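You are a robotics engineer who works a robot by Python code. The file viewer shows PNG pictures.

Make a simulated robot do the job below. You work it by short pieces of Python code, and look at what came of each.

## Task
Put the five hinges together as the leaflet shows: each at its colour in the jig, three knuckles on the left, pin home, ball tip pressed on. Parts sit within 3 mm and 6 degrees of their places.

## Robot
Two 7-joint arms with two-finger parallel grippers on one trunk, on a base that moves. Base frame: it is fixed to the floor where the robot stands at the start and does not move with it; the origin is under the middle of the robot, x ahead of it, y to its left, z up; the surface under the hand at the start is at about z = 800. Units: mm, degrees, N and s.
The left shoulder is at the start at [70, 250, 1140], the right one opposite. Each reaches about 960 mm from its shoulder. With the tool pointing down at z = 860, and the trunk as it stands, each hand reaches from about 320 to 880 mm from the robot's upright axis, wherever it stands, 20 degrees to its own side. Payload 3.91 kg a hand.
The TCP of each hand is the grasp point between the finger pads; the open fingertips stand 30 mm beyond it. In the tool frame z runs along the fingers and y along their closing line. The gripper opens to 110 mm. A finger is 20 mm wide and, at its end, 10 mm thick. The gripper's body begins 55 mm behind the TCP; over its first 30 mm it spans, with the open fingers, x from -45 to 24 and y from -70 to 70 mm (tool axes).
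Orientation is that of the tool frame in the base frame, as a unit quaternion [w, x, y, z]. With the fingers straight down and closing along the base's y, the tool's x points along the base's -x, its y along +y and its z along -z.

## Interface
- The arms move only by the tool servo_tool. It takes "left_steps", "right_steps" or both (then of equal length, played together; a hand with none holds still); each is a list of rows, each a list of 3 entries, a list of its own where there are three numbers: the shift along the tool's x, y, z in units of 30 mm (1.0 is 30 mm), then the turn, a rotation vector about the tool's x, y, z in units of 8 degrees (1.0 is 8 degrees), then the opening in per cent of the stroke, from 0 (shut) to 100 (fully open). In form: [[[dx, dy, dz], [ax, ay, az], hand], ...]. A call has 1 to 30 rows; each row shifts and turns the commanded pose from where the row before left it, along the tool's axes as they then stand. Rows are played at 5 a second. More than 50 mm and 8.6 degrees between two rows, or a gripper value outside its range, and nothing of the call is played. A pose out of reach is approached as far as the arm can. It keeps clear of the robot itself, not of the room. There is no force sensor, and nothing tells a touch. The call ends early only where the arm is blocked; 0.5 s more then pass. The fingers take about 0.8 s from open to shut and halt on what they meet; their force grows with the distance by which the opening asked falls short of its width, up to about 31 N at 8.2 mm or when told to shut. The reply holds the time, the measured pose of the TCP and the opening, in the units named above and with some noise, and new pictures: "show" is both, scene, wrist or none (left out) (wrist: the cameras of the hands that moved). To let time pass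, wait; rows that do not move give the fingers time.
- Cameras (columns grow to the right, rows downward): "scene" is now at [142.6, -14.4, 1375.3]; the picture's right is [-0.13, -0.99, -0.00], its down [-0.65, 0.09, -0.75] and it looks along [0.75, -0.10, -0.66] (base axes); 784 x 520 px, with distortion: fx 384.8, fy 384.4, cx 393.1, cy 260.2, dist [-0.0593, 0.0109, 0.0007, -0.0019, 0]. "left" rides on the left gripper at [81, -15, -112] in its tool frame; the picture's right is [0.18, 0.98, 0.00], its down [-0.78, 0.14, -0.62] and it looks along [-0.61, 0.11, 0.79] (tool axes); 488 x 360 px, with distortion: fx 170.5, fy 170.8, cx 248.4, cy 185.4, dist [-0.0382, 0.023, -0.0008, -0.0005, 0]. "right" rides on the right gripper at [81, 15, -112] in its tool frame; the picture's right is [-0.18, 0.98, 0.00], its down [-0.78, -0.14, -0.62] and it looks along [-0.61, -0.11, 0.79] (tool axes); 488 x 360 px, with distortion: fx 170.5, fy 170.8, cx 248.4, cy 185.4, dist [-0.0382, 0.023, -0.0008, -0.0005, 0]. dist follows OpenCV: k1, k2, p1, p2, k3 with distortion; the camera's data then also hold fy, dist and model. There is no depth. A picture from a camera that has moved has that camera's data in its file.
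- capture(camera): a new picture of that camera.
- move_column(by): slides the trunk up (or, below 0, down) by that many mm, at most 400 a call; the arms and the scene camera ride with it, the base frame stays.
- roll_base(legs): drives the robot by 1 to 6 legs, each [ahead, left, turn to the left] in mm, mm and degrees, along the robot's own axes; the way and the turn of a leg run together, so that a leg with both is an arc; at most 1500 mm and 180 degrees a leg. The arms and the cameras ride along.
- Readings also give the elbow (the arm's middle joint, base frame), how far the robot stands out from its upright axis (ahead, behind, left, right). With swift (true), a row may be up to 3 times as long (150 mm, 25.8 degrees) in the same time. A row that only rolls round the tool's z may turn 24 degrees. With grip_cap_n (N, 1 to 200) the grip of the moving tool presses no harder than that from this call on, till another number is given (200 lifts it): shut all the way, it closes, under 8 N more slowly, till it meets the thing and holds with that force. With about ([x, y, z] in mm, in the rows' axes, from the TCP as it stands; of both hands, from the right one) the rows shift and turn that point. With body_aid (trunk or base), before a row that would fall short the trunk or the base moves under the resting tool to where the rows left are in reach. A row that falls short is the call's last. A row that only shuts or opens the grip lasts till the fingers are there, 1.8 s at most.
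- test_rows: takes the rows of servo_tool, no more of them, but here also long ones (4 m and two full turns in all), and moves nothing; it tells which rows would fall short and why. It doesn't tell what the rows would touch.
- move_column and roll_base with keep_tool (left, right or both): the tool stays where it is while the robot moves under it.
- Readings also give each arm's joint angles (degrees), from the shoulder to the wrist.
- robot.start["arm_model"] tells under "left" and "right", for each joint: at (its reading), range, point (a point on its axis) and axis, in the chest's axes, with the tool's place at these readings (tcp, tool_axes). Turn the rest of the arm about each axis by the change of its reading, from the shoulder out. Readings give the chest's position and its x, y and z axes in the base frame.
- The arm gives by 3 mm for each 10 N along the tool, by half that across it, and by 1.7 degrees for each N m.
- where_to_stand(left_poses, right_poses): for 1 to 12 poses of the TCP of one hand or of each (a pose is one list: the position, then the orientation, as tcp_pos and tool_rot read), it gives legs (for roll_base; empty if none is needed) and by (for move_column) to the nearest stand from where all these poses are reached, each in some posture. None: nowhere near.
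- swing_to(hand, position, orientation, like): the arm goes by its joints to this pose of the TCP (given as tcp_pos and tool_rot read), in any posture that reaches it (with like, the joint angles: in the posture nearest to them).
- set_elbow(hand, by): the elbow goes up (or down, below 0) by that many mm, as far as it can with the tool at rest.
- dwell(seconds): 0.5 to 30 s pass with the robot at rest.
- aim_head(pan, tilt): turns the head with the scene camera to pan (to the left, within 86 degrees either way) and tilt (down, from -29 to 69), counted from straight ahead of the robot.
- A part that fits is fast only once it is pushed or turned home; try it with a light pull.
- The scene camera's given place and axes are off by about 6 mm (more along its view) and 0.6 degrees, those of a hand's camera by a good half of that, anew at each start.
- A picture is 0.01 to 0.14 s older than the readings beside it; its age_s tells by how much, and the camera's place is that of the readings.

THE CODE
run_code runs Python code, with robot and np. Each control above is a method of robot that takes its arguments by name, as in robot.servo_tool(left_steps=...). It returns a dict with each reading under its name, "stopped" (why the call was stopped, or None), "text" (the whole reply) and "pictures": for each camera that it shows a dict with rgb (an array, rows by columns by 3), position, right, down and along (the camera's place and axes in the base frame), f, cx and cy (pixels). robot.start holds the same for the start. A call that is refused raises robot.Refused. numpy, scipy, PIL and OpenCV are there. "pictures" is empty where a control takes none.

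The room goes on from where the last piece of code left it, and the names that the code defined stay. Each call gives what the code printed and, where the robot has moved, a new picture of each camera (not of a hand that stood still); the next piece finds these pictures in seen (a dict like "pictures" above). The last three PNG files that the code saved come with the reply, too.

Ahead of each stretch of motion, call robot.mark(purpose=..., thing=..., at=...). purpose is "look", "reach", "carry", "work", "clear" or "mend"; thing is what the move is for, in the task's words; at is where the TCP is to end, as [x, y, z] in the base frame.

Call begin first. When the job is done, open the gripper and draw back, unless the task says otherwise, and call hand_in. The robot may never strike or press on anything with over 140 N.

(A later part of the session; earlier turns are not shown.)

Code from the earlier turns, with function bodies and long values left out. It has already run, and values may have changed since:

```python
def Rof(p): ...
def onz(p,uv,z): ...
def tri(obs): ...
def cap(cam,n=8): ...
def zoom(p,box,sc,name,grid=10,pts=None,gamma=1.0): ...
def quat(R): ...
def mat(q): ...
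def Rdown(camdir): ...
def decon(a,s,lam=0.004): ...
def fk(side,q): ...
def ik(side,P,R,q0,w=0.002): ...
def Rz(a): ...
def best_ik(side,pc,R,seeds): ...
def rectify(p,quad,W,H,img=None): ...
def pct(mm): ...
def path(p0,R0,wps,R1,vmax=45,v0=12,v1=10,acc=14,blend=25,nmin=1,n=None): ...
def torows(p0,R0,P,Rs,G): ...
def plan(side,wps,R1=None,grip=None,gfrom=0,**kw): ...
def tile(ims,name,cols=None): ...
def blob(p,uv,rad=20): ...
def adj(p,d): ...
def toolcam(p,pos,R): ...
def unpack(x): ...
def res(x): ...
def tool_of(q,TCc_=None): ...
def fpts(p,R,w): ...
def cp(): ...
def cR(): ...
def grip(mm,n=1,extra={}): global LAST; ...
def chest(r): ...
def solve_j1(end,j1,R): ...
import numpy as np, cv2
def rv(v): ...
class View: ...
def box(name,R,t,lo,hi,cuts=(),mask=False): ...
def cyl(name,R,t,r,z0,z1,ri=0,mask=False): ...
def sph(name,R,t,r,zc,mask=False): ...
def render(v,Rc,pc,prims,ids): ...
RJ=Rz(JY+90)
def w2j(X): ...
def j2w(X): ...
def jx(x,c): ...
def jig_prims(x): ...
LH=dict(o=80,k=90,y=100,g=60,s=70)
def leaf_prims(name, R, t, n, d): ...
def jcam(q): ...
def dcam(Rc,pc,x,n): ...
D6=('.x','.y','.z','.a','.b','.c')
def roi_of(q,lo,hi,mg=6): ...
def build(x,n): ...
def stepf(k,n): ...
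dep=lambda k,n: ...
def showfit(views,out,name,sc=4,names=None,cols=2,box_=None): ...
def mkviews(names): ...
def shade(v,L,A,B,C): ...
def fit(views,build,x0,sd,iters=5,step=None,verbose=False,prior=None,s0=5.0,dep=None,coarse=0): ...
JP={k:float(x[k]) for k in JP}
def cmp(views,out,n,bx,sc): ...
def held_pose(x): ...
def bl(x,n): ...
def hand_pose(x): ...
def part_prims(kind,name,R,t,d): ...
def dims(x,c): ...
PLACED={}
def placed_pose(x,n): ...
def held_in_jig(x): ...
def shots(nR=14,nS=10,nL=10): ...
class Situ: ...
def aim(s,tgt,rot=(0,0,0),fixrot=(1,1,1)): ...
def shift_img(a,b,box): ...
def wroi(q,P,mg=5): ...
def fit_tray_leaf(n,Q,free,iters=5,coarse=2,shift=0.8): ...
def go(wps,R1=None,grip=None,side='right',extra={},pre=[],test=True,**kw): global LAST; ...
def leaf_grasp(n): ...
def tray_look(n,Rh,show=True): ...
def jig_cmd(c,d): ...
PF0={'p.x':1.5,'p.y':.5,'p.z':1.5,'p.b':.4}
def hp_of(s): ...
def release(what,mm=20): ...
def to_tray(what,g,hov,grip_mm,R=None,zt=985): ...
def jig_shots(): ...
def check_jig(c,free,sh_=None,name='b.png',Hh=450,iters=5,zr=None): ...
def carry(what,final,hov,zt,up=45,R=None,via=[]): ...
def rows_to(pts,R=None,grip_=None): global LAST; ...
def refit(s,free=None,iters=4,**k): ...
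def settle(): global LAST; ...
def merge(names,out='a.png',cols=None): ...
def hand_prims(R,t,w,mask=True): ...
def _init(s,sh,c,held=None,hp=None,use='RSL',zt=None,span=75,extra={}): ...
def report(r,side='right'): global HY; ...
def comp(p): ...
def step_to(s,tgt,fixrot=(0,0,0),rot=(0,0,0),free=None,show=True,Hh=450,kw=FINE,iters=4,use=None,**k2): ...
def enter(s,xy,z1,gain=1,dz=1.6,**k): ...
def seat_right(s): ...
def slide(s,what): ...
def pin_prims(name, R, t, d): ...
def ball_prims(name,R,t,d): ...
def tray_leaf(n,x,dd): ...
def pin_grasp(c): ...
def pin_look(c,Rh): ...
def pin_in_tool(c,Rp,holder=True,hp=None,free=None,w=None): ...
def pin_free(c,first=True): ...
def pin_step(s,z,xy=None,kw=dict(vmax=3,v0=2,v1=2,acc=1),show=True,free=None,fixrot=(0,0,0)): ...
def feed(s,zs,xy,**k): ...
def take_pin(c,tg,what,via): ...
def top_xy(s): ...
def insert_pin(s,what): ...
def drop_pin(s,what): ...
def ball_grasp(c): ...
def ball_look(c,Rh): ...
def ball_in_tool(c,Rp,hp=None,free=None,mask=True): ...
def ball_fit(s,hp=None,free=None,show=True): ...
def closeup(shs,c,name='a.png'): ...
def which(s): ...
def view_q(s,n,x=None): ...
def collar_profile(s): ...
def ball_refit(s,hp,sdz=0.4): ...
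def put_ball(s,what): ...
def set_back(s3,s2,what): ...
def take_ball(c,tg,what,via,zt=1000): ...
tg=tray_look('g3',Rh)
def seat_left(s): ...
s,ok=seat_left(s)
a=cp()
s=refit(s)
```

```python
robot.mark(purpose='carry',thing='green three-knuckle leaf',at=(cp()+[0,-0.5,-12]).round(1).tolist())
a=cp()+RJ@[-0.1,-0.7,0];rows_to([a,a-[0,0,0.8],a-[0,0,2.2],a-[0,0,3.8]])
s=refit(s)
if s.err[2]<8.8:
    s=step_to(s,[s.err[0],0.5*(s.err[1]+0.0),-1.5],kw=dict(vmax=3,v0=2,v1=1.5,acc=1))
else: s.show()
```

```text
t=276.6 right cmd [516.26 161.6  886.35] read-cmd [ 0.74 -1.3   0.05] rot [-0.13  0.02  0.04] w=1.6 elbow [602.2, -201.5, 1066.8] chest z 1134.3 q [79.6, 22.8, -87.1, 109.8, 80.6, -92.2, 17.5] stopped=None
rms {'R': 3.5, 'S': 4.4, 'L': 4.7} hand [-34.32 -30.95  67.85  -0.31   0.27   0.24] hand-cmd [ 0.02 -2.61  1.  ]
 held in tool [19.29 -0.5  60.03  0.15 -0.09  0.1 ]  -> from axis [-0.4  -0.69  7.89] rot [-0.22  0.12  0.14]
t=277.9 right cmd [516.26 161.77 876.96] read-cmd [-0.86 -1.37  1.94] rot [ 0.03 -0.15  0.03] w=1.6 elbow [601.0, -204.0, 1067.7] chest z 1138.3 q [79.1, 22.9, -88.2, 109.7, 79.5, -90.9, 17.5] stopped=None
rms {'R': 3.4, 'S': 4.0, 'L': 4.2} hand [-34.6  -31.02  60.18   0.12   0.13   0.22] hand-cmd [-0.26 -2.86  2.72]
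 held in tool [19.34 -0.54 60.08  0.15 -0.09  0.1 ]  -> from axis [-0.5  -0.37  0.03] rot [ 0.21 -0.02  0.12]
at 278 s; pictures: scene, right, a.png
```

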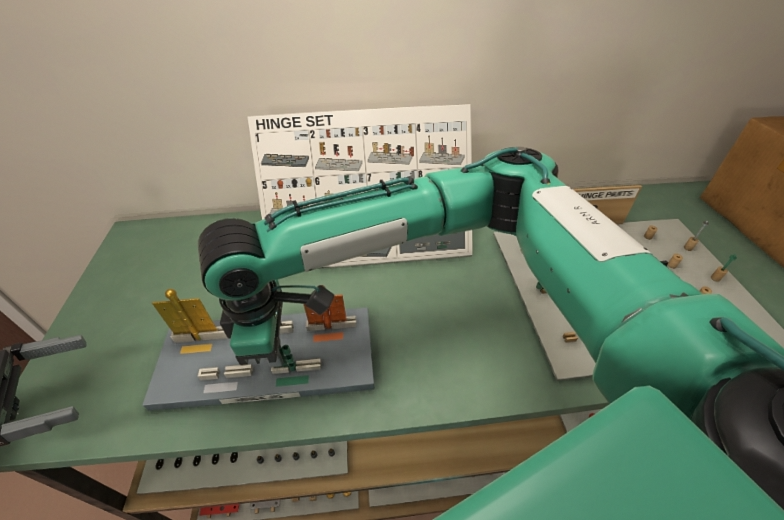

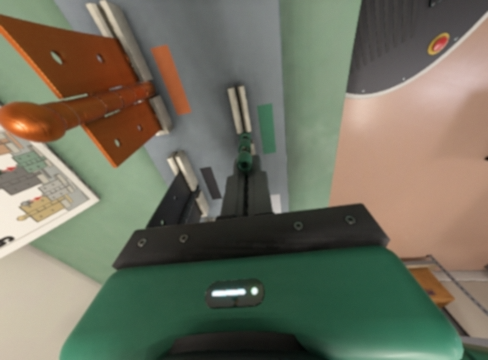

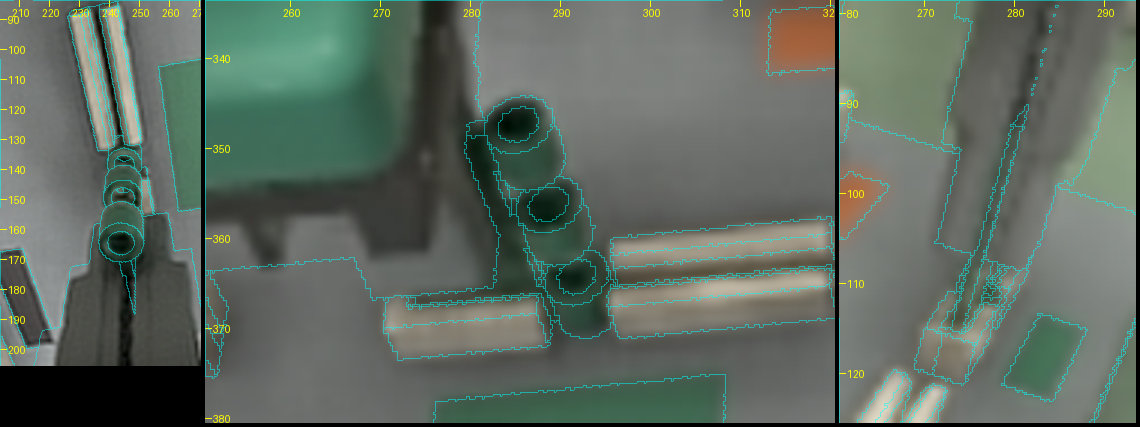

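```python
PLACED['g3']=[-0.3,-0.35,0,0,0,0];RJIG=cR();OFF=np.array([0.1,-2.7,0.6])
release('green three-knuckle leaf')
g=leaf_grasp('s3');to_tray('silver three-knuckle leaf',g,g+[0,0,38],26,zt=980)
settle()
Rh=cap('right',12);S_s3=Rh
tg=tray_look('s3',Rh)
sj=check_jig('g',{'g3.y':.6,'g3.b':1.5,'g3.x':.3},name='y.png');PLACED['g3']=[sj.x['g3'+k] for k in D6]
merge(['t.png','y.png'])
```

```text
t=278.5 right cmd [516.26 161.77 876.96] read-cmd [-1.06 -1.27 -0.46] rot [-0.05 -0.07  0.03] w=19.8 elbow [599.6, -200.4, 1067.6] chest z 1138.1 q [78.9, 23.0, -88.4, 109.8, 79.2, -90.8, 17.6] stopped=None
t=283.3 right cmd [ 624.23 -397.59  915.  ] read-cmd [ 0.97 -2.01 -1.5 ] rot [-0. -0.  0.] w=25.7 elbow [302.8, -589.7, 1146.4] chest z 1134.2 q [74.7, 99.1, -81.2, 112.5, 89.8, -83.1, -54.9] stopped=None
s3 {'R': 5.4} {'t.x': 625.14, 't.y': -420.9, 't.c': -2.12, 't.b': 0.25, 't.z': 805.93}
hand-cmd [ 1.02 -3.79 -1.27] move [  0.91   1.45 -35.8 ] yaw hand -1.3392020386964987
rms {'S': 5.3, 'L': 6.1} hand [  84.82 -589.24   94.23    0.09    0.11   -0.3 ] hand-cmd [ 1.09 -3.77 -1.27]
 placed g3 [-0.36 -0.31  0.    0.   -0.14  0.  ] sd [0.2  0.16 0.   0.   0.26 0.  ]
at 284 s; pictures: scene, right, a.png
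```

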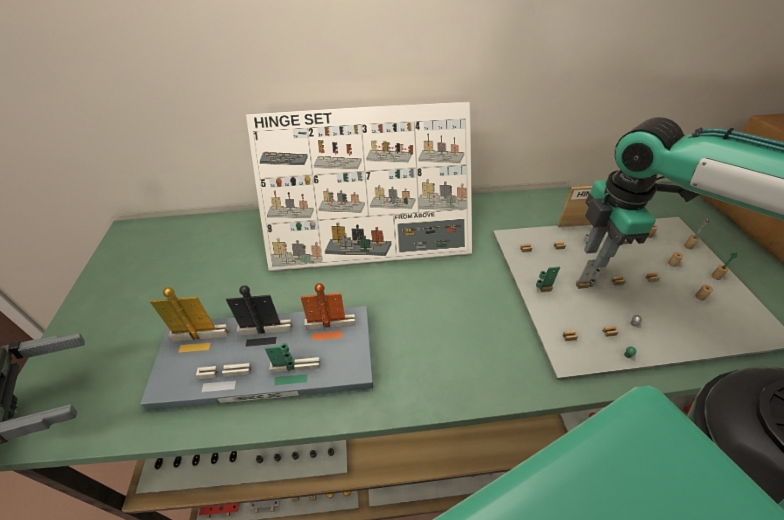

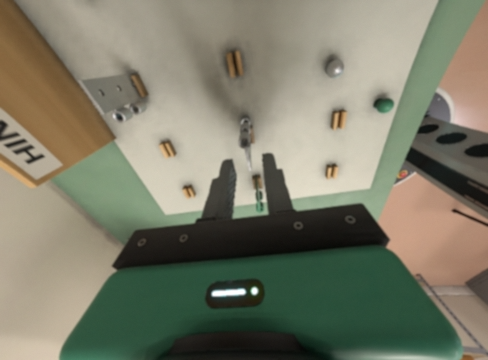

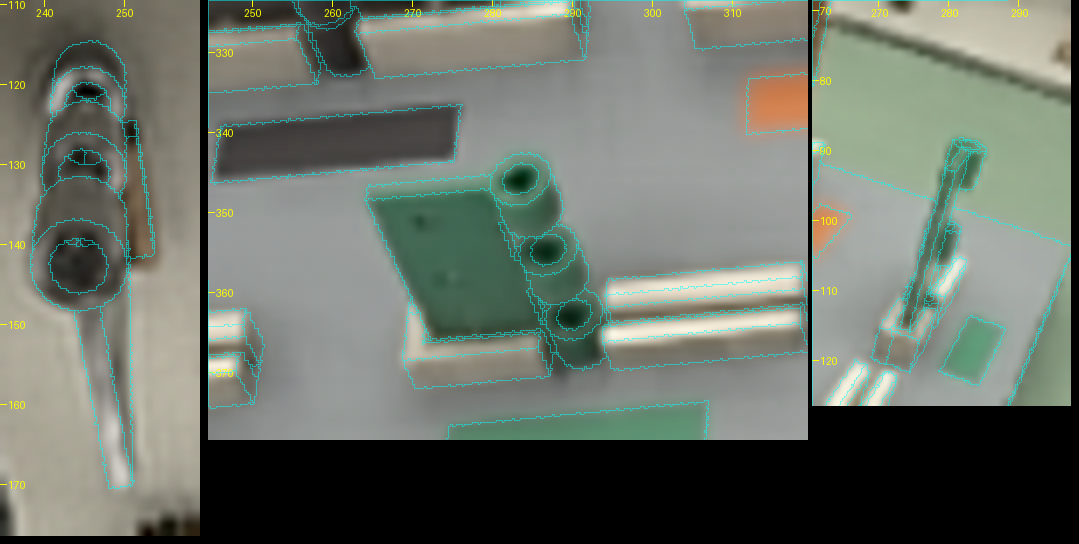

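```python
go([comp(tg)],vmax=14,v0=8,v1=4,acc=5)
grip(0)
carry('silver three-knuckle leaf',jig_cmd('s',[0,21,72]),jig_cmd('s',[-0.5,20,72+18]),1005,via=[[535,20,1005]])
settle()
s=Situ(shots(),'s','s3',[20.5,-0.35,71.5,0.15,0,0.1]).run({**PF0,'p.y':.25,'hs':.5,'ss':.5},iters=6,coarse=2);s.show(Hh=550)
```

```text
t=285.0 right cmd [ 625.14 -396.86  879.2 ] read-cmd [ 0.16 -0.54 -1.  ] rot [-0. -0.  0.] w=25.7 elbow [312.4, -584.3, 1146.7] chest z 1134.2 q [71.8, 98.0, -83.9, 111.8, 87.9, -77.8, -54.3] stopped=None
t=285.6 right cmd [ 625.14 -396.86  879.2 ] read-cmd [ 0.06 -0.54 -0.9 ] rot [0.08 0.08 0.  ] w=1.8 elbow [312.4, -584.3, 1146.7] chest z 1134.2 q [71.8, 98.0, -83.9, 111.8, 87.9, -77.9, -54.4] stopped=None
t=291.1 right cmd [518.48 272.58 908.9 ] read-cmd [-1.48 -2.18  0.8 ] rot [-0.13 -0.15 -0.29] w=1.8 elbow [593.4, -97.2, 1090.9] chest z 1137.9 q [82.9, 7.7, -87.1, 92.6, 82.8, -92.1, 16.1] stopped=None
rms {'R': 3.7, 'S': 5.4, 'L': 5.0} hand [-35.13  78.75  89.37  -0.15   0.15  -0.22] hand-cmd [-1.01 -3.93 -0.03]
 held in tool [21.91 -0.15 71.45  0.15 -0.29  0.1 ]  -> from axis [-1.61 -3.03 17.87] rot [ 0.14 -0.   -0.32]
  {'hs': 12.45, 'ss': 30.52}
at 292 s; pictures: scene, right, a.png
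```

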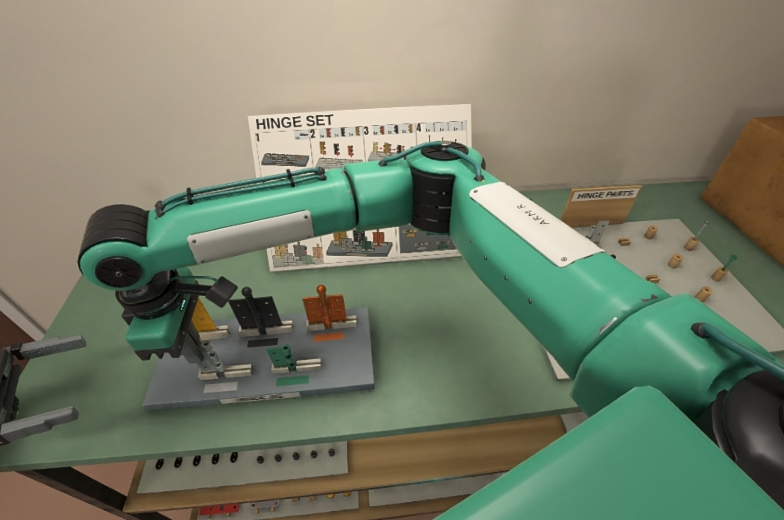

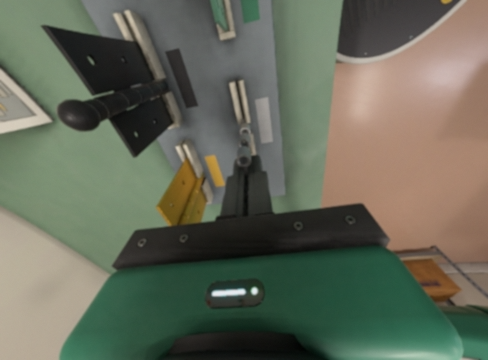

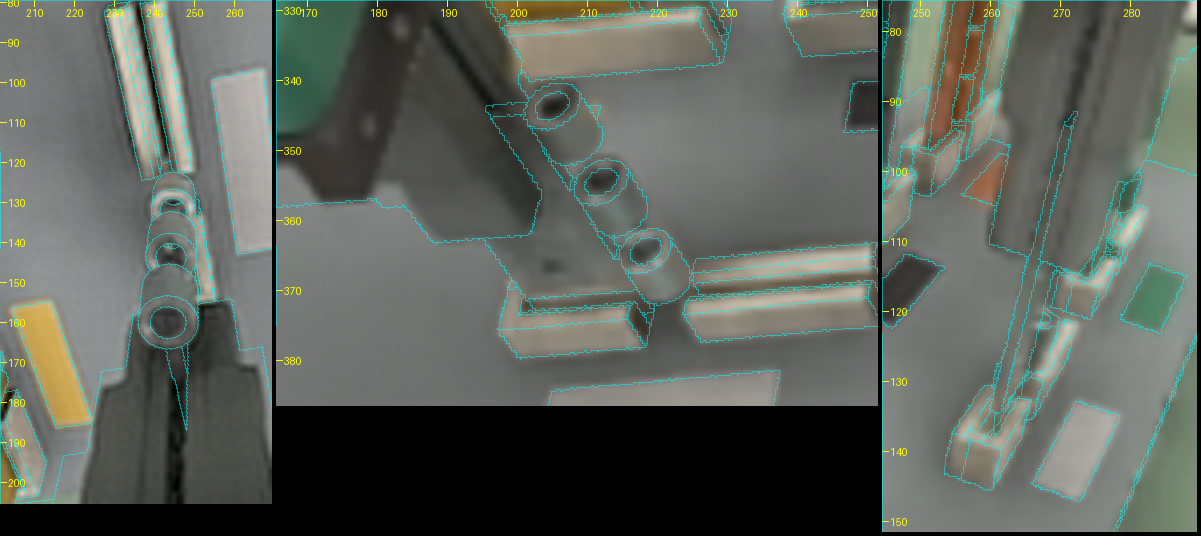

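```python
JP['hs']=12.5
def seat_left(s):
    h=JP['h'+s.c];T=np.array([-0.1,-0.4])
    s=step_to(s,[T[0],T[1],h+1.5],fixrot=(0.5,0.6,0.7),show=False)
    if np.abs(s.err[:2]-T).max()>1.4: s.show();return s,False
    e=T-s.err[:2];e[np.abs(e)<0.25]=0;a=cp()+RJ@[0.7*e[0],0.7*e[1],0];d=s.err[2]-(h-3.2)
    rows_to([a-[0,0,z] for z in(0,0.3*d,0.65*d,d)]);s=refit(s)
    if s.err[2]>h-2.2: s.show();return s,False
    s=step_to(s,[0.5*s.err[0],0.5*(s.err[1]-0.1),-1.5],kw=dict(vmax=3,v0=2,v1=1.5,acc=1));return s,s.err[2]<0.5
s,ok=seat_left(s);print(ok)
```

```text
t=292.2 right cmd [519.22 275.28 905.01] read-cmd [-0.12 -1.78  1.49] rot [-0.06  0.01 -0.19] w=1.8 elbow [589.0, -91.6, 1085.9] chest z 1137.9 q [82.7, 7.3, -87.2, 91.8, 82.7, -92.0, 15.2] stopped=None
rms {'R': 3.6, 'S': 5.2, 'L': 5.0} hand [-33.96  81.72  86.28  -0.27   0.04   0.26] hand-cmd [-0.52 -3.66  0.78]
 held in tool [21.8  -0.16 71.4   0.15 -0.29  0.1 ]  -> from axis [-0.11 -0.11 14.88] rot [ 0.01 -0.11  0.16]
t=293.4 right cmd [519.22 275.07 899.42] read-cmd [-0.92 -1.57  4.48] rot [ 0.19  0.09 -0.19] w=1.8 elbow [587.8, -95.1, 1087.2] chest z 1138.9 q [82.4, 7.3, -87.3, 91.7, 82.4, -91.6, 15.0] stopped=None
rms {'R': 3.6, 'S': 5.4, 'L': 5.1} hand [-34.03  81.9   83.56   0.06  -0.     0.34] hand-cmd [-0.6  -3.28  3.63]
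 held in tool [21.75 -0.19 71.5   0.15 -0.29  0.1 ]  -> from axis [-0.07  0.54 11.92] rot [ 0.35 -0.15  0.24]
False
at 293 s; pictures: scene, right, a.png
```

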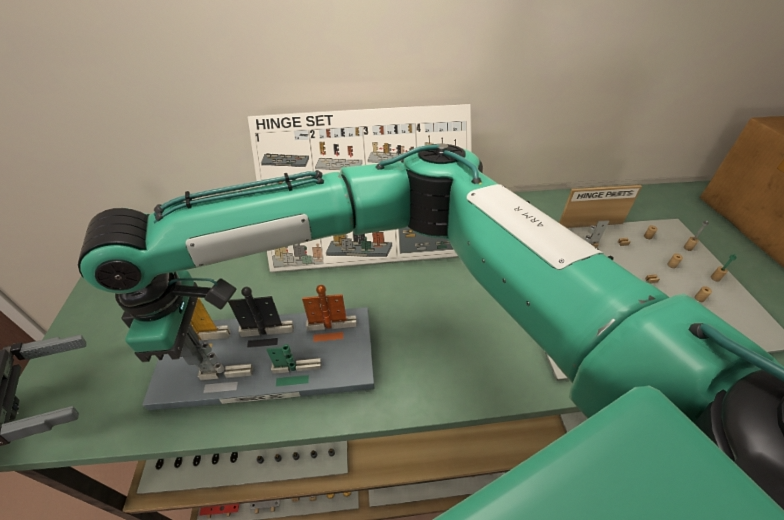

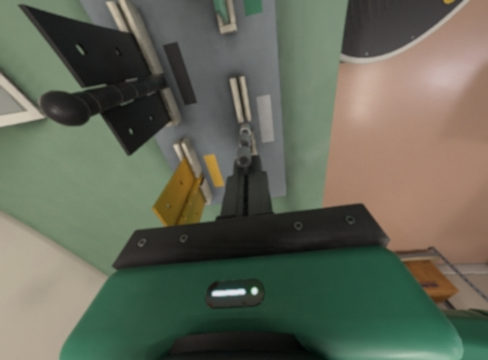

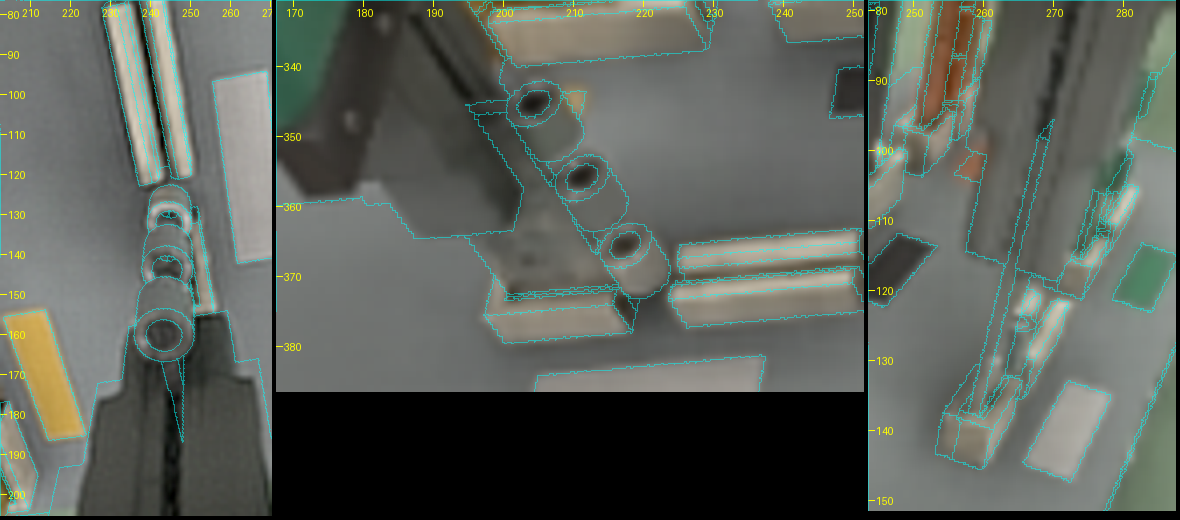

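```python
robot.mark(purpose='mend',thing='silver three-knuckle leaf',at=(cp()+[0,-1,-12]).round(1).tolist())
a=cp();b=a+RJ@[0,-0.9,3.2];rows_to([a+[0,0,2.8],b,b,b-[0,0,1.2],b-[0,0,2.5],b-[0,0,3.8]])
s=refit(s)
if s.err[2]<JP['hs']-2.2:
    robot.mark(purpose='carry',thing='silver three-knuckle leaf',at=(cp()-[0,0,9]).round(1).tolist())
    s=step_to(s,[0.5*s.err[0],0.5*(s.err[1]-0.3),-1.5],kw=dict(vmax=3,v0=2,v1=1.5,acc=1))
else: s.show()
```

```text
t=294.9 right cmd [519.2  274.17 898.82] read-cmd [-1.1  -0.97 -0.02] rot [-0.14  0.42 -0.35] w=1.8 elbow [586.7, -93.4, 1080.8] chest z 1138.7 q [82.0, 7.4, -87.5, 91.4, 82.4, -91.6, 14.8] stopped=None
rms {'R': 3.9, 'S': 5.8, 'L': 5.1} hand [-33.62  81.26  79.27  -0.3    0.55   0.26] hand-cmd [-0.19 -3.02 -0.06]
 held in tool [21.89 -0.07 71.64  0.15 -0.29  0.1 ]  -> from axis [-0.51 -0.69  7.63] rot [-0.01  0.4   0.16]
t=295.9 right cmd [519.33 274.27 889.69] read-cmd [-1.03 -1.57  1.91] rot [-0.06  0.34 -0.19] w=1.8 elbow [587.2, -92.8, 1078.0] chest z 1138.8 q [81.4, 7.5, -87.9, 91.6, 81.6, -91.0, 15.0] stopped=None
rms {'R': 3.7, 'S': 6.0, 'L': 4.9} hand [-33.84  80.74  71.27  -0.16   0.38   0.24] hand-cmd [-0.53 -3.64  1.08]
 held in tool [21.9   0.02 71.56  0.15 -0.29  0.1 ]  -> from axis [-0.61 -1.05 -0.34] rot [0.12 0.23 0.14]
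at 296 s; pictures: scene, right, a.png
```

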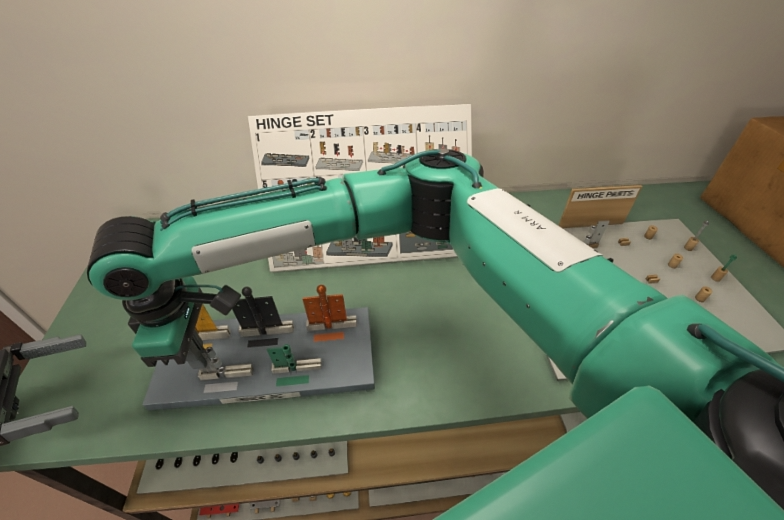

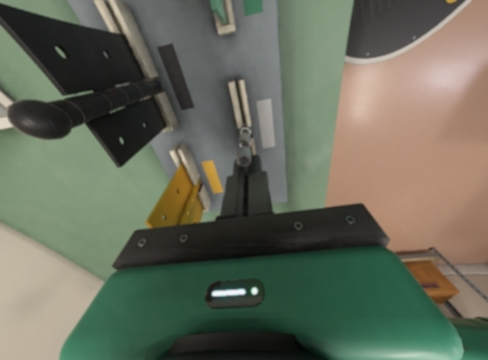

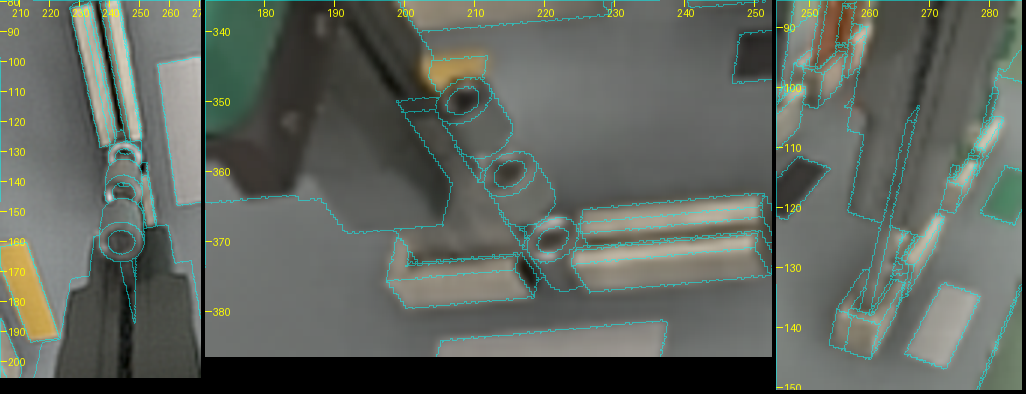

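```python
import inspect
print(PLACED, OFF, cp())
```

```text
{'o3': [0, -0.18, 0, 0, 0, 0.2], 'k3': [-0.15, -0.03465944166132025, 0, 0, 0.147746542101527, -1], 'y3': [-0.1, -0.27783551778368654, 0, 0, -0.1736414964455805, -0.75], 'o2': [0.05, 0.1, 0, 0, 0, 0], 'k2': [0, 0.08, 0, 0, -0.1, 0], 'y2': [-0.35, -0.05, 0, 0, -0.15, 0], 'op': [-0.5, -0.05, 1.8, 0, 0, 0], 'kp': [np.float64(-0.48119642428168863), np.float64(-0.008173942694133955), 2.0, 0, 0, 0], 'yp': [np.float64(-0.916303500361318), np.float64(-0.18902938626133986), 1.7, 0, 0, 0], 'ob': [-0.7, -0.5, 84.6, 0, 0, 0], 'kb': [-1.2, 0.3, 94.4, 0, 0, 0], 'yb': [-1.6, -0.5, 104.6, 0, 0, 0], 'g3': [-0.35985487066391586, -0.3084701724051483, 0, 0, -0.13717567755900306, 0]} [ 0.1 -2.7  0.6] [519.33 274.27 889.69]
at 296 s; pictures: none, as the robot has not moved
```

```python
PLACED['s3']=[-0.4,-0.8,0,0,0,0]
release('silver three-knuckle leaf')
what='green two-knuckle leaf'
g=leaf_grasp('g2'); to_tray(what,g,g+[0,0,38],26,zt=985); settle(); Rh=cap('right',12); tg=tray_look('g2',Rh)
s_=check_jig('s',{'s3.y':.7,'s3.b':.7,'s3.x':.5,'s3.z':.7})
print(tg,g)
```

```text
t=296.5 right cmd [519.33 274.27 889.69] read-cmd [-0.43 -1.57  0.21] rot [-0.14 -0.07 -0.02] w=20.0 elbow [586.2, -91.5, 1078.9] chest z 1138.0 q [81.4, 7.3, -88.1, 91.6, 81.2, -91.1, 15.1] stopped=None
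t=301.6 right cmd [ 626.3  -331.49  905.  ] read-cmd [-0.7  -2.21 -0.9 ] rot [-0.16  0.    0.09] w=26.0 elbow [344.5, -575.9, 1137.1] chest z 1134.2 q [72.4, 92.9, -79.2, 116.8, 87.5, -83.4, -44.4] stopped=None
g2 {'R': 6.1} {'t.x': 627.84, 't.y': -311.72, 't.c': -1.71, 't.b': -0.59, 't.z': 807.31}
hand-cmd [-0.28 -2.13 -1.83] move [  0.71   0.93 -33.86] yaw hand -1.2866603856456607
rms {'S': 6.5, 'L': 5.6} hand [  84.36 -521.48   83.67   -0.09    0.14   -0.25] hand-cmd [-0.24 -2.13 -1.83]
 placed s3 [-0.46 -1.3  -0.66  0.   -0.21  0.  ] sd [0.21 0.16 0.22 0.   0.21 0.  ]
[ 627.   -330.56  871.14] [ 626.3  -331.49  867.  ]
at 302 s; pictures: scene, right, t.png, b.png
```

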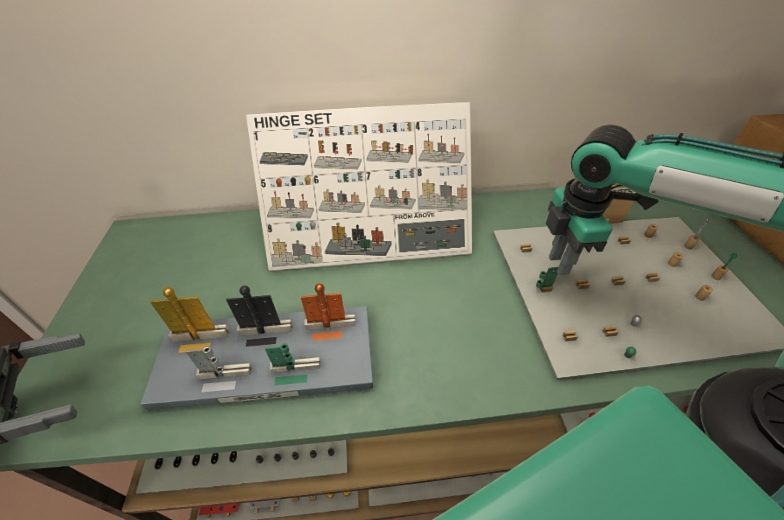

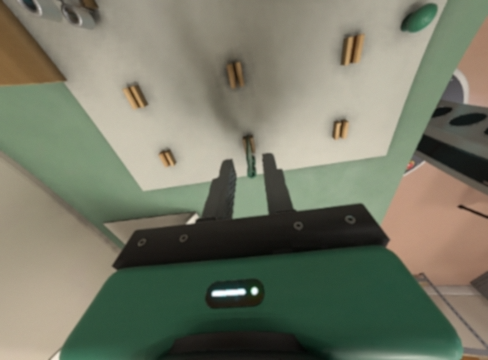

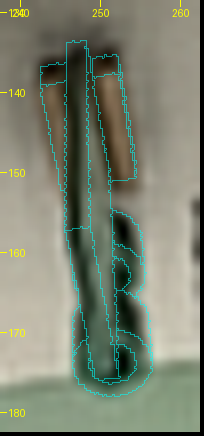

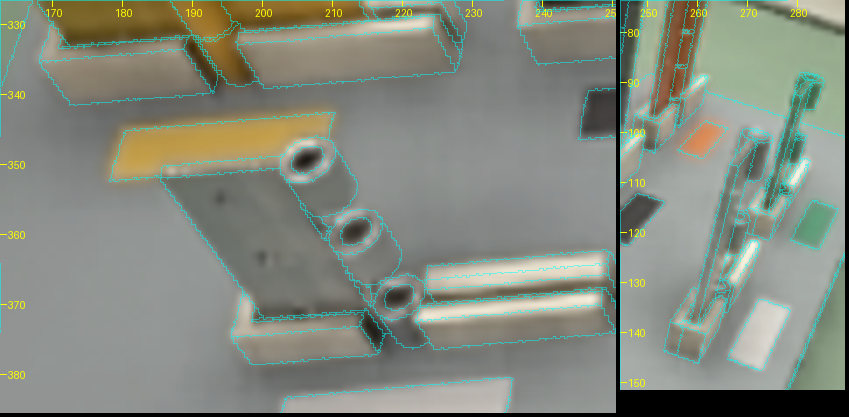

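```python
PLACED['s3']=[-0.4,-1.2,0,0,-0.15,0]
c='g';H=LH[c];h=JP['h'+c]
go([comp(tg-[0,0,0.8])],vmax=14,v0=8,v1=4,acc=5); grip(0)
carry(what,jig_cmd(c,[0,-21,H+2]),jig_cmd(c,[0,-35,H+2+h+6]),1005,via=[[535,-40,1005]]); settle()
s=Situ(shots(),c,c+'2',[-21,-0.5,H+2,0.15,0,0.1]).run({**PF0,'p.y':.2},iters=5,coarse=2); s.show()
```

```text
t=303.4 right cmd [ 627.   -331.03  870.34] read-cmd [-0.4  -0.97  1.16] rot [-0.16  0.    0.09] w=26.0 elbow [352.1, -572.0, 1136.1] chest z 1134.2 q [69.3, 91.9, -81.3, 115.9, 85.1, -78.9, -43.9] stopped=None
t=304.0 right cmd [ 627.   -331.03  870.34] read-cmd [-0.3  -0.87  1.16] rot [-0.16  0.    0.  ] w=1.9 elbow [353.4, -574.6, 1135.8] chest z 1134.2 q [69.3, 91.9, -81.3, 115.9, 85.2, -78.9, -43.9] stopped=None
t=308.6 right cmd [516.   107.82 897.9 ] read-cmd [ 2.   -0.32  2.2 ] rot [-0.37 -0.06 -0.45] w=1.9 elbow [601.2, -253.6, 1077.0] chest z 1135.3 q [80.5, 30.7, -86.3, 117.2, 82.0, -92.7, 17.5] stopped=None
rms {'R': 3.8, 'S': 5.1, 'L': 7.3} hand [-32.22 -84.02  80.27  -0.4   -0.01  -0.31] hand-cmd [ 1.41 -1.92  1.87]
 held in tool [-21.72  -0.45  63.79   0.15   0.01   0.1 ]  -> from axis [  2.05 -12.96  16.33] rot [-0.41 -0.16 -0.41]
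at 309 s; pictures: scene, right, a.png
```

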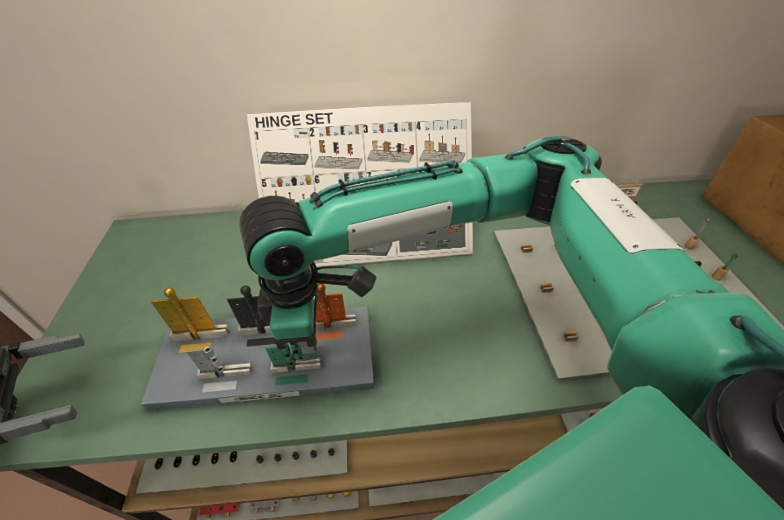

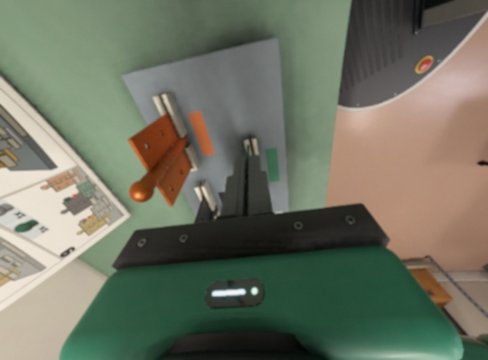

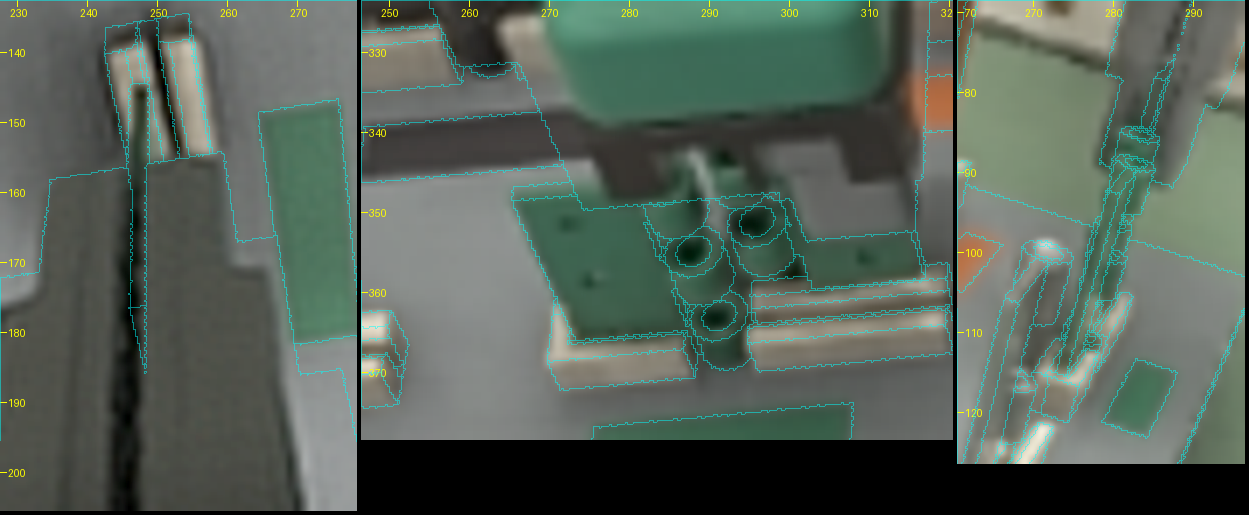

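```python
s=step_to(s,[0,-14.3,h+1.5],fixrot=(0.7,0.5,0.7),show=True)
print(s.err, s.rot)
```

```text
t=309.8 right cmd [514.12 107.01 893.97] read-cmd [ 0.78 -3.11  1.03] rot [-0.09 -0.22 -0.09] w=1.9 elbow [599.8, -258.9, 1075.4] chest z 1135.3 q [80.0, 31.1, -86.6, 117.9, 81.2, -92.1, 17.4] stopped=None
rms {'R': 3.5, 'S': 4.8, 'L': 5.9} hand [-35.48 -86.41  76.19   0.14  -0.15   0.19] hand-cmd [ 0.01 -3.46  1.72]
 held in tool [-21.64  -0.44  64.23   0.15   0.01   0.1 ]  -> from axis [ -1.25 -14.81  12.01] rot [ 0.13 -0.3   0.09]
[ -1.25 -14.81  12.01] [ 0.13 -0.3   0.09]
at 310 s; pictures: scene, right, a.png
```

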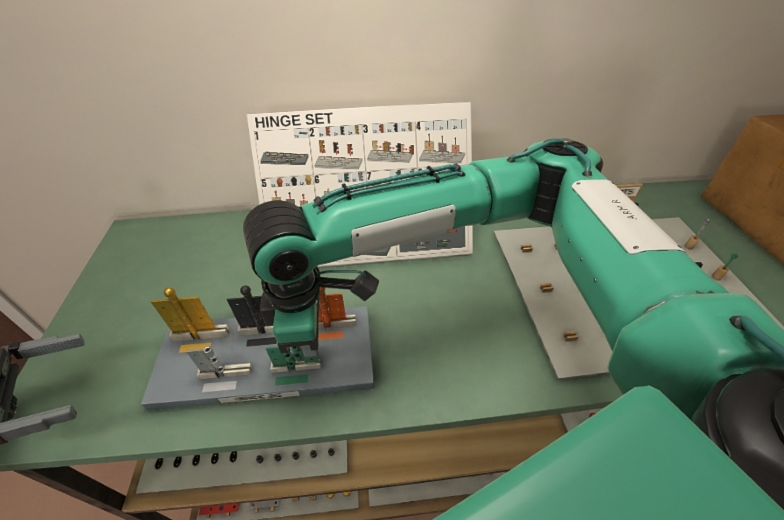

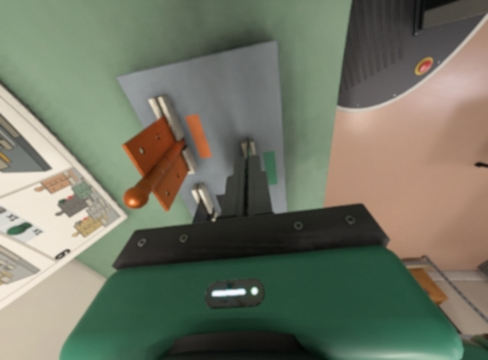

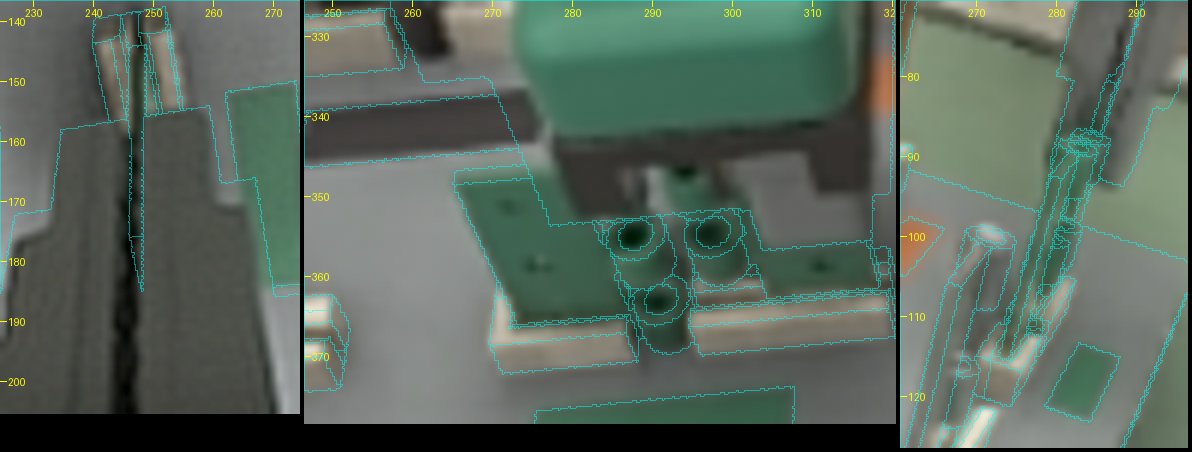

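```python
s=step_to(s,[-0.1,-14.5,h+0.6],show=False)
print(s.err, s.rot)
if abs(s.err[0]+0.15)<0.55:
    s=enter(s,[s.err[0],s.err[1]],h-3.5)
    print(s.err)
s.show()
```

```text
t=310.5 right cmd [514.7  107.16 893.55] read-cmd [ 0.1  -1.66  0.85] rot [-0.17 -0.14 -0.25] w=1.9 elbow [598.0, -257.8, 1075.3] chest z 1135.2 q [79.9, 31.1, -86.6, 117.8, 81.2, -92.1, 17.3] stopped=None
rms {'R': 3.7, 'S': 4.7, 'L': 6.2} hand [-35.07 -85.93  75.57   0.04  -0.02   0.17] hand-cmd [-0.16 -3.14  1.52]
 held in tool [-21.64  -0.44  64.34   0.15   0.01   0.1 ]  -> from axis [ -0.98 -14.45  11.25] rot [ 0.03 -0.17  0.07]
[ -0.98 -14.45  11.25] [ 0.03 -0.17  0.07]
at 311 s; pictures: scene, a.png
```

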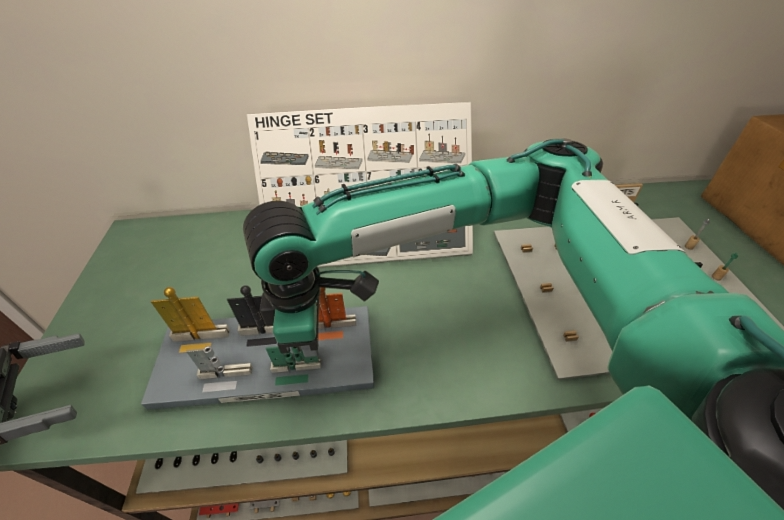

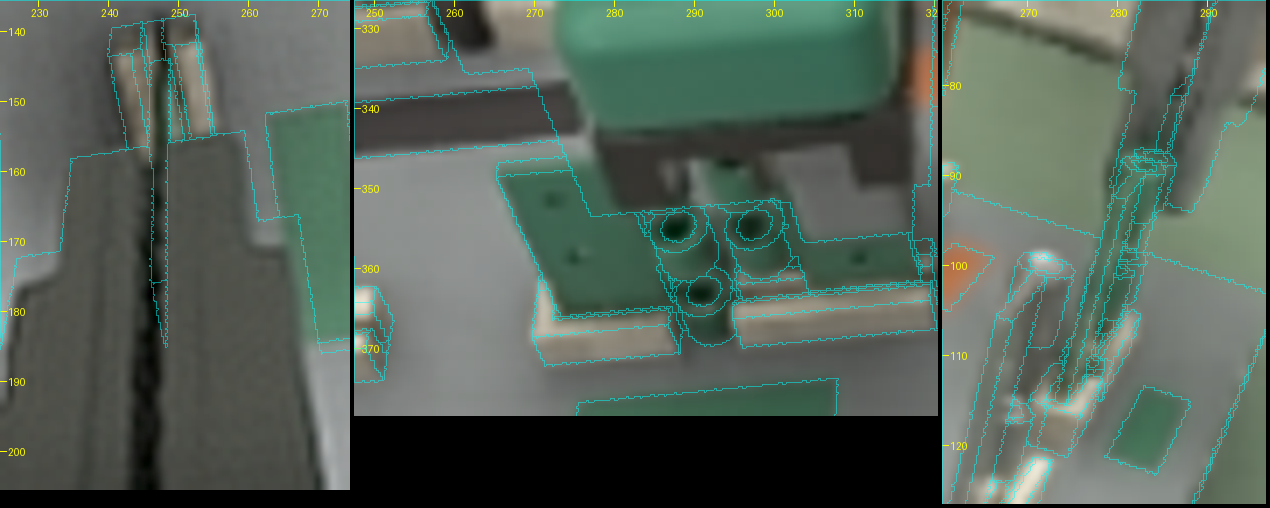

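```python
a=cp()
rows_to([a+RJ@np.array(d) for d in ([0.8,0,0.1],[0.9,0,-0.1],[0.9,0,-1.0],[0.9,0,-2.0],[0.9,0,-3.0])])
s=refit(s); s.show()
```

```text
t=312.0 right cmd [515.6  107.14 890.55] read-cmd [ 0.5  -1.34  0.55] rot [-0.09 -0.06 -0.09] w=1.9 elbow [598.5, -258.2, 1073.9] chest z 1135.2 q [79.6, 31.0, -86.7, 117.5, 81.0, -91.9, 17.1] stopped=None
rms {'R': 3.6, 'S': 4.6, 'L': 6.6} hand [-34.63 -85.26  72.55   0.02   0.1    0.12] hand-cmd [-0.61 -2.47  1.49]
 held in tool [-21.7   -0.45  64.44   0.15   0.01   0.1 ]  -> from axis [ -0.63 -13.75   8.11] rot [ 0.01 -0.05  0.02]
at 312 s; pictures: scene, a.png
```

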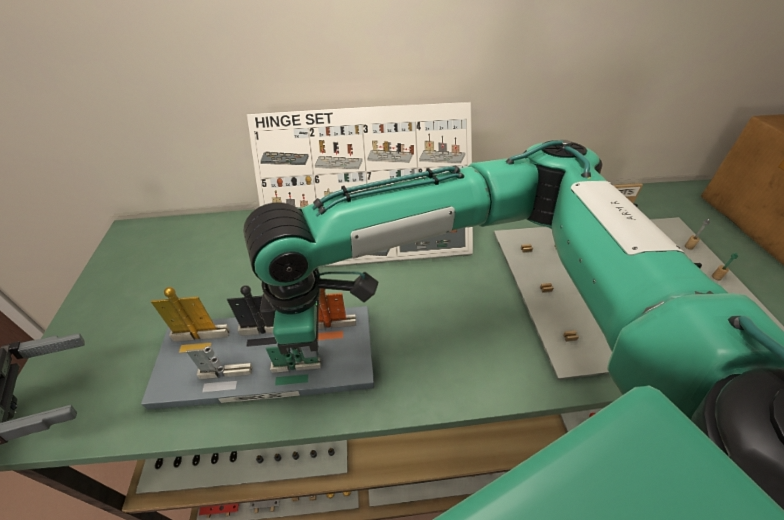

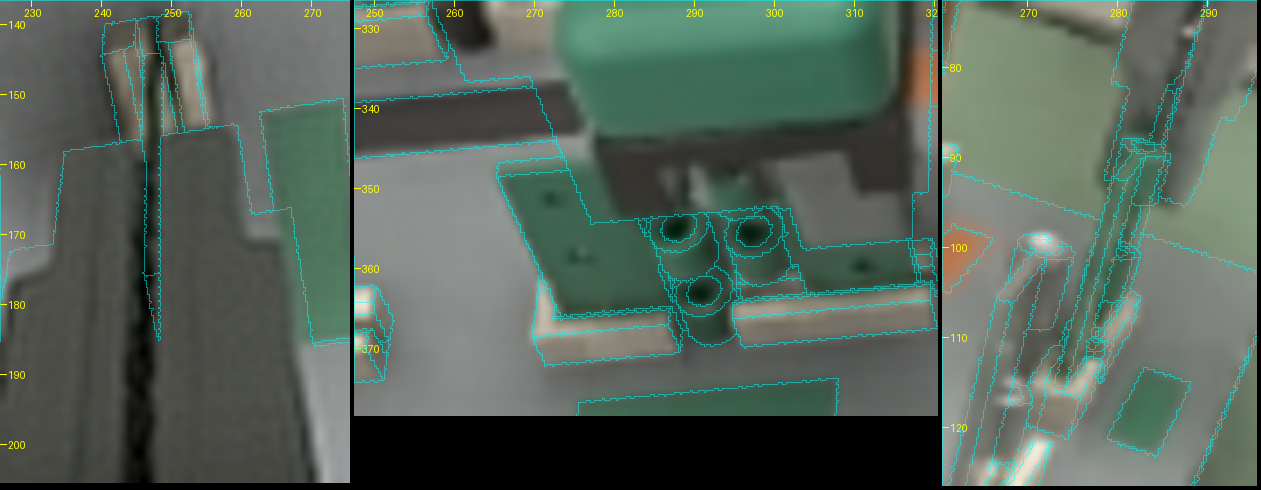

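```python
s=step_to(s,[s.err[0],s.err[1],-1.0],kw=dict(vmax=3,v0=2,v1=1.5,acc=1),show=False)
ok=s.err[2]<0.3
if ok: s,ok=slide(s,what)
print(ok); s.show()
```

```text
t=313.0 right cmd [515.6  107.14 881.44] read-cmd [-0.3  -1.24  3.76] rot [ 0.07 -0.22 -0.25] w=1.9 elbow [595.4, -260.3, 1068.4] chest z 1135.4 q [78.9, 31.2, -87.2, 117.5, 79.9, -91.3, 17.0] stopped=None
rms {'R': 3.6, 'S': 4.6, 'L': 5.6} hand [-34.66 -85.94  64.53   0.36  -0.02   0.21] hand-cmd [-0.64 -3.15  2.59]
 held in tool [-21.67  -0.44  64.41   0.15   0.01   0.1 ]  -> from axis [ -0.57 -14.08   0.25] rot [ 0.35 -0.17  0.11]
t=314.3 right cmd [515.78 117.41 882.04] read-cmd [ 0.52 -3.61  2.16] rot [-0.5   0.02 -0.25] w=1.9 elbow [597.6, -246.5, 1074.7] chest z 1137.4 q [79.3, 29.6, -87.9, 115.9, 80.2, -91.1, 17.0] stopped=None
rms {'R': 3.7, 'S': 4.2, 'L': 6.1} hand [-34.42 -78.1   64.63  -0.2    0.11   0.22] hand-cmd [-0.4  -5.58  2.09]
 held in tool [-21.72  -0.44  64.53   0.15   0.01   0.1 ]  -> from axis [-0.49 -6.81  0.02] rot [-0.21 -0.04  0.12]
 placed g3 [-0.36 -0.46  0.    0.   -0.11  0.  ] sd [0.   0.29 0.   0.   0.38 0.  ]
t=315.4 right cmd [516.09 123.64 882.04] read-cmd [-0.09 -4.74  2.16] rot [-0.5   0.02 -0.25] w=1.9 elbow [597.5, -238.6, 1067.4] chest z 1137.4 q [79.3, 28.7, -87.9, 115.1, 80.3, -91.2, 17.1] stopped=None
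rms {'R': 3.7, 'S': 4.1, 'L': 5.7} hand [-34.31 -71.47  64.81  -0.2    0.16   0.08] hand-cmd [-0.49 -5.18  2.26]
 held in tool [-21.73  -0.45  64.54   0.15   0.01   0.1 ]  -> from axis [-0.39 -0.17  0.19] rot [-0.21  0.01 -0.02]
 placed g3 [-0.36 -0.4   0.    0.   -0.06  0.  ] sd [0.   0.3  0.   0.   0.38 0.  ]
True
at 315 s; pictures: scene, right, a.png
```

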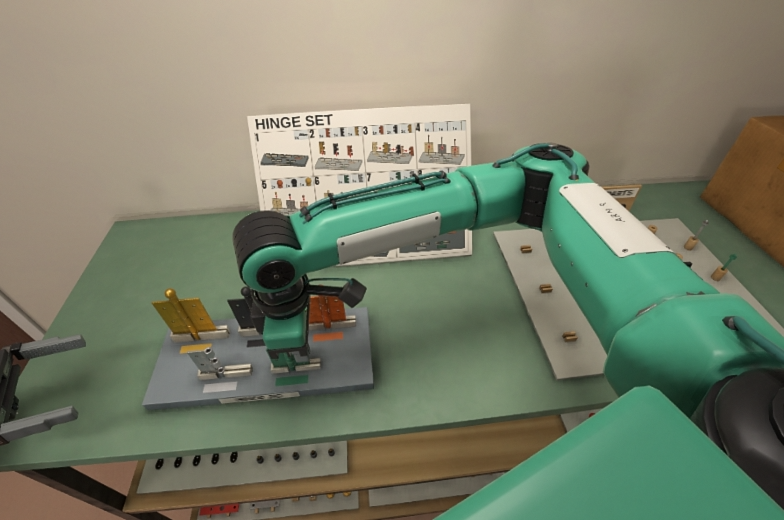

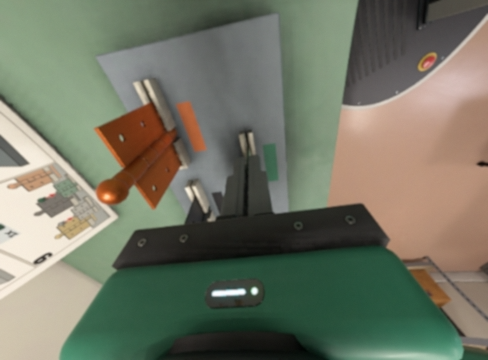

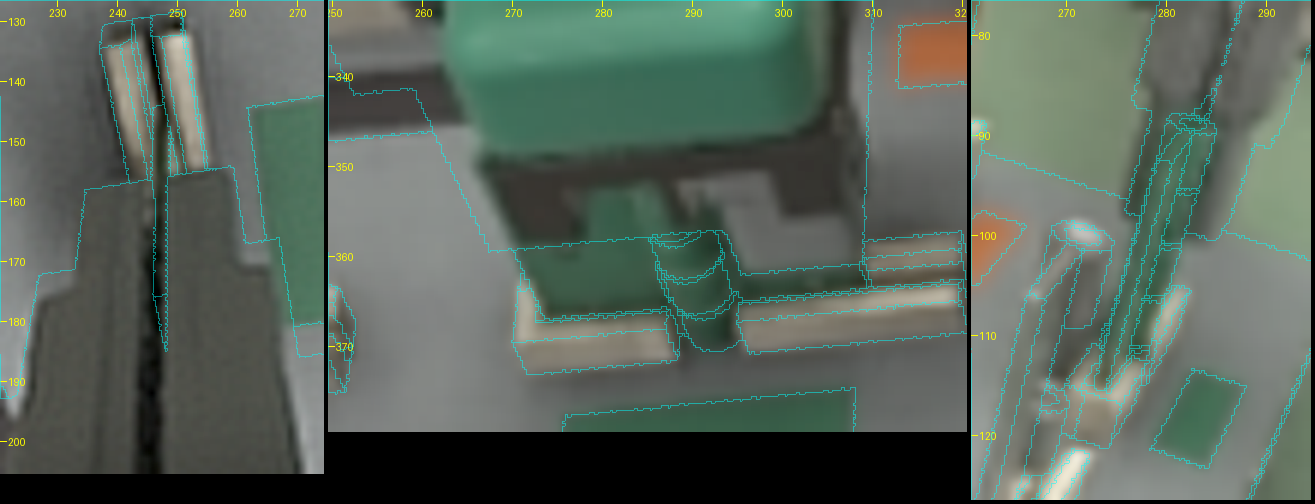

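```python
PLACED['g2']=[-0.39,-0.2,0,0,0,0]
release(what)
what='silver two-knuckle leaf'
g=leaf_grasp('s2'); to_tray(what,g,g+[0,0,38],26,zt=985); settle(); Rh=cap('right',12); tg=tray_look('s2',Rh)
s_=check_jig('g',{'g3.y':.5,'g3.b':.5,'g2.y':.7,'g2.b':.5,'g2.z':.7})
print(tg,g)
```

```text
t=316.1 right cmd [516.09 123.64 882.04] read-cmd [ 0.01 -0.64  0.76] rot [-0.09 -0.06 -0.25] w=19.9 elbow [600.6, -244.7, 1070.2] chest z 1137.2 q [79.1, 28.7, -87.9, 115.0, 79.9, -90.8, 17.1] stopped=None
t=321.1 right cmd [ 732.7  -482.66  915.  ] read-cmd [-1.3  -0.84  0.2 ] rot [ 0.    0.16 -0.32] w=25.7 elbow [367.3, -566.1, 1134.5] chest z 1137.2 q [71.0, 89.2, -75.0, 85.0, 90.0, -85.9, -72.4] stopped=None
s2 {'R': 5.6} {'t.x': 735.9, 't.y': -462.04, 't.c': -0.99, 't.b': -0.79, 't.z': 806.63}
hand-cmd [ 0.25 -2.44  1.26] move [  1.79   2.08 -37.63] yaw hand -1.6583228080585428
rms {'S': 4.9, 'L': 6.9} hand [ 194.01 -671.01   96.76   -0.08    0.24   -0.62] hand-cmd [ 0.3  -2.44  1.26]
 placed g3 [-0.36 -0.46  0.    0.   -0.24  0.  ] sd [0.   0.18 0.   0.   0.18 0.  ]
 placed g2 [-0.39  0.3  -0.11  0.   -0.    0.  ] sd [0.   0.31 0.49 0.   0.34 0.  ]
[ 734.49 -480.59  877.37] [ 732.7  -482.66  877.  ]
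at 322 s; pictures: scene, right, t.png, b.png
```

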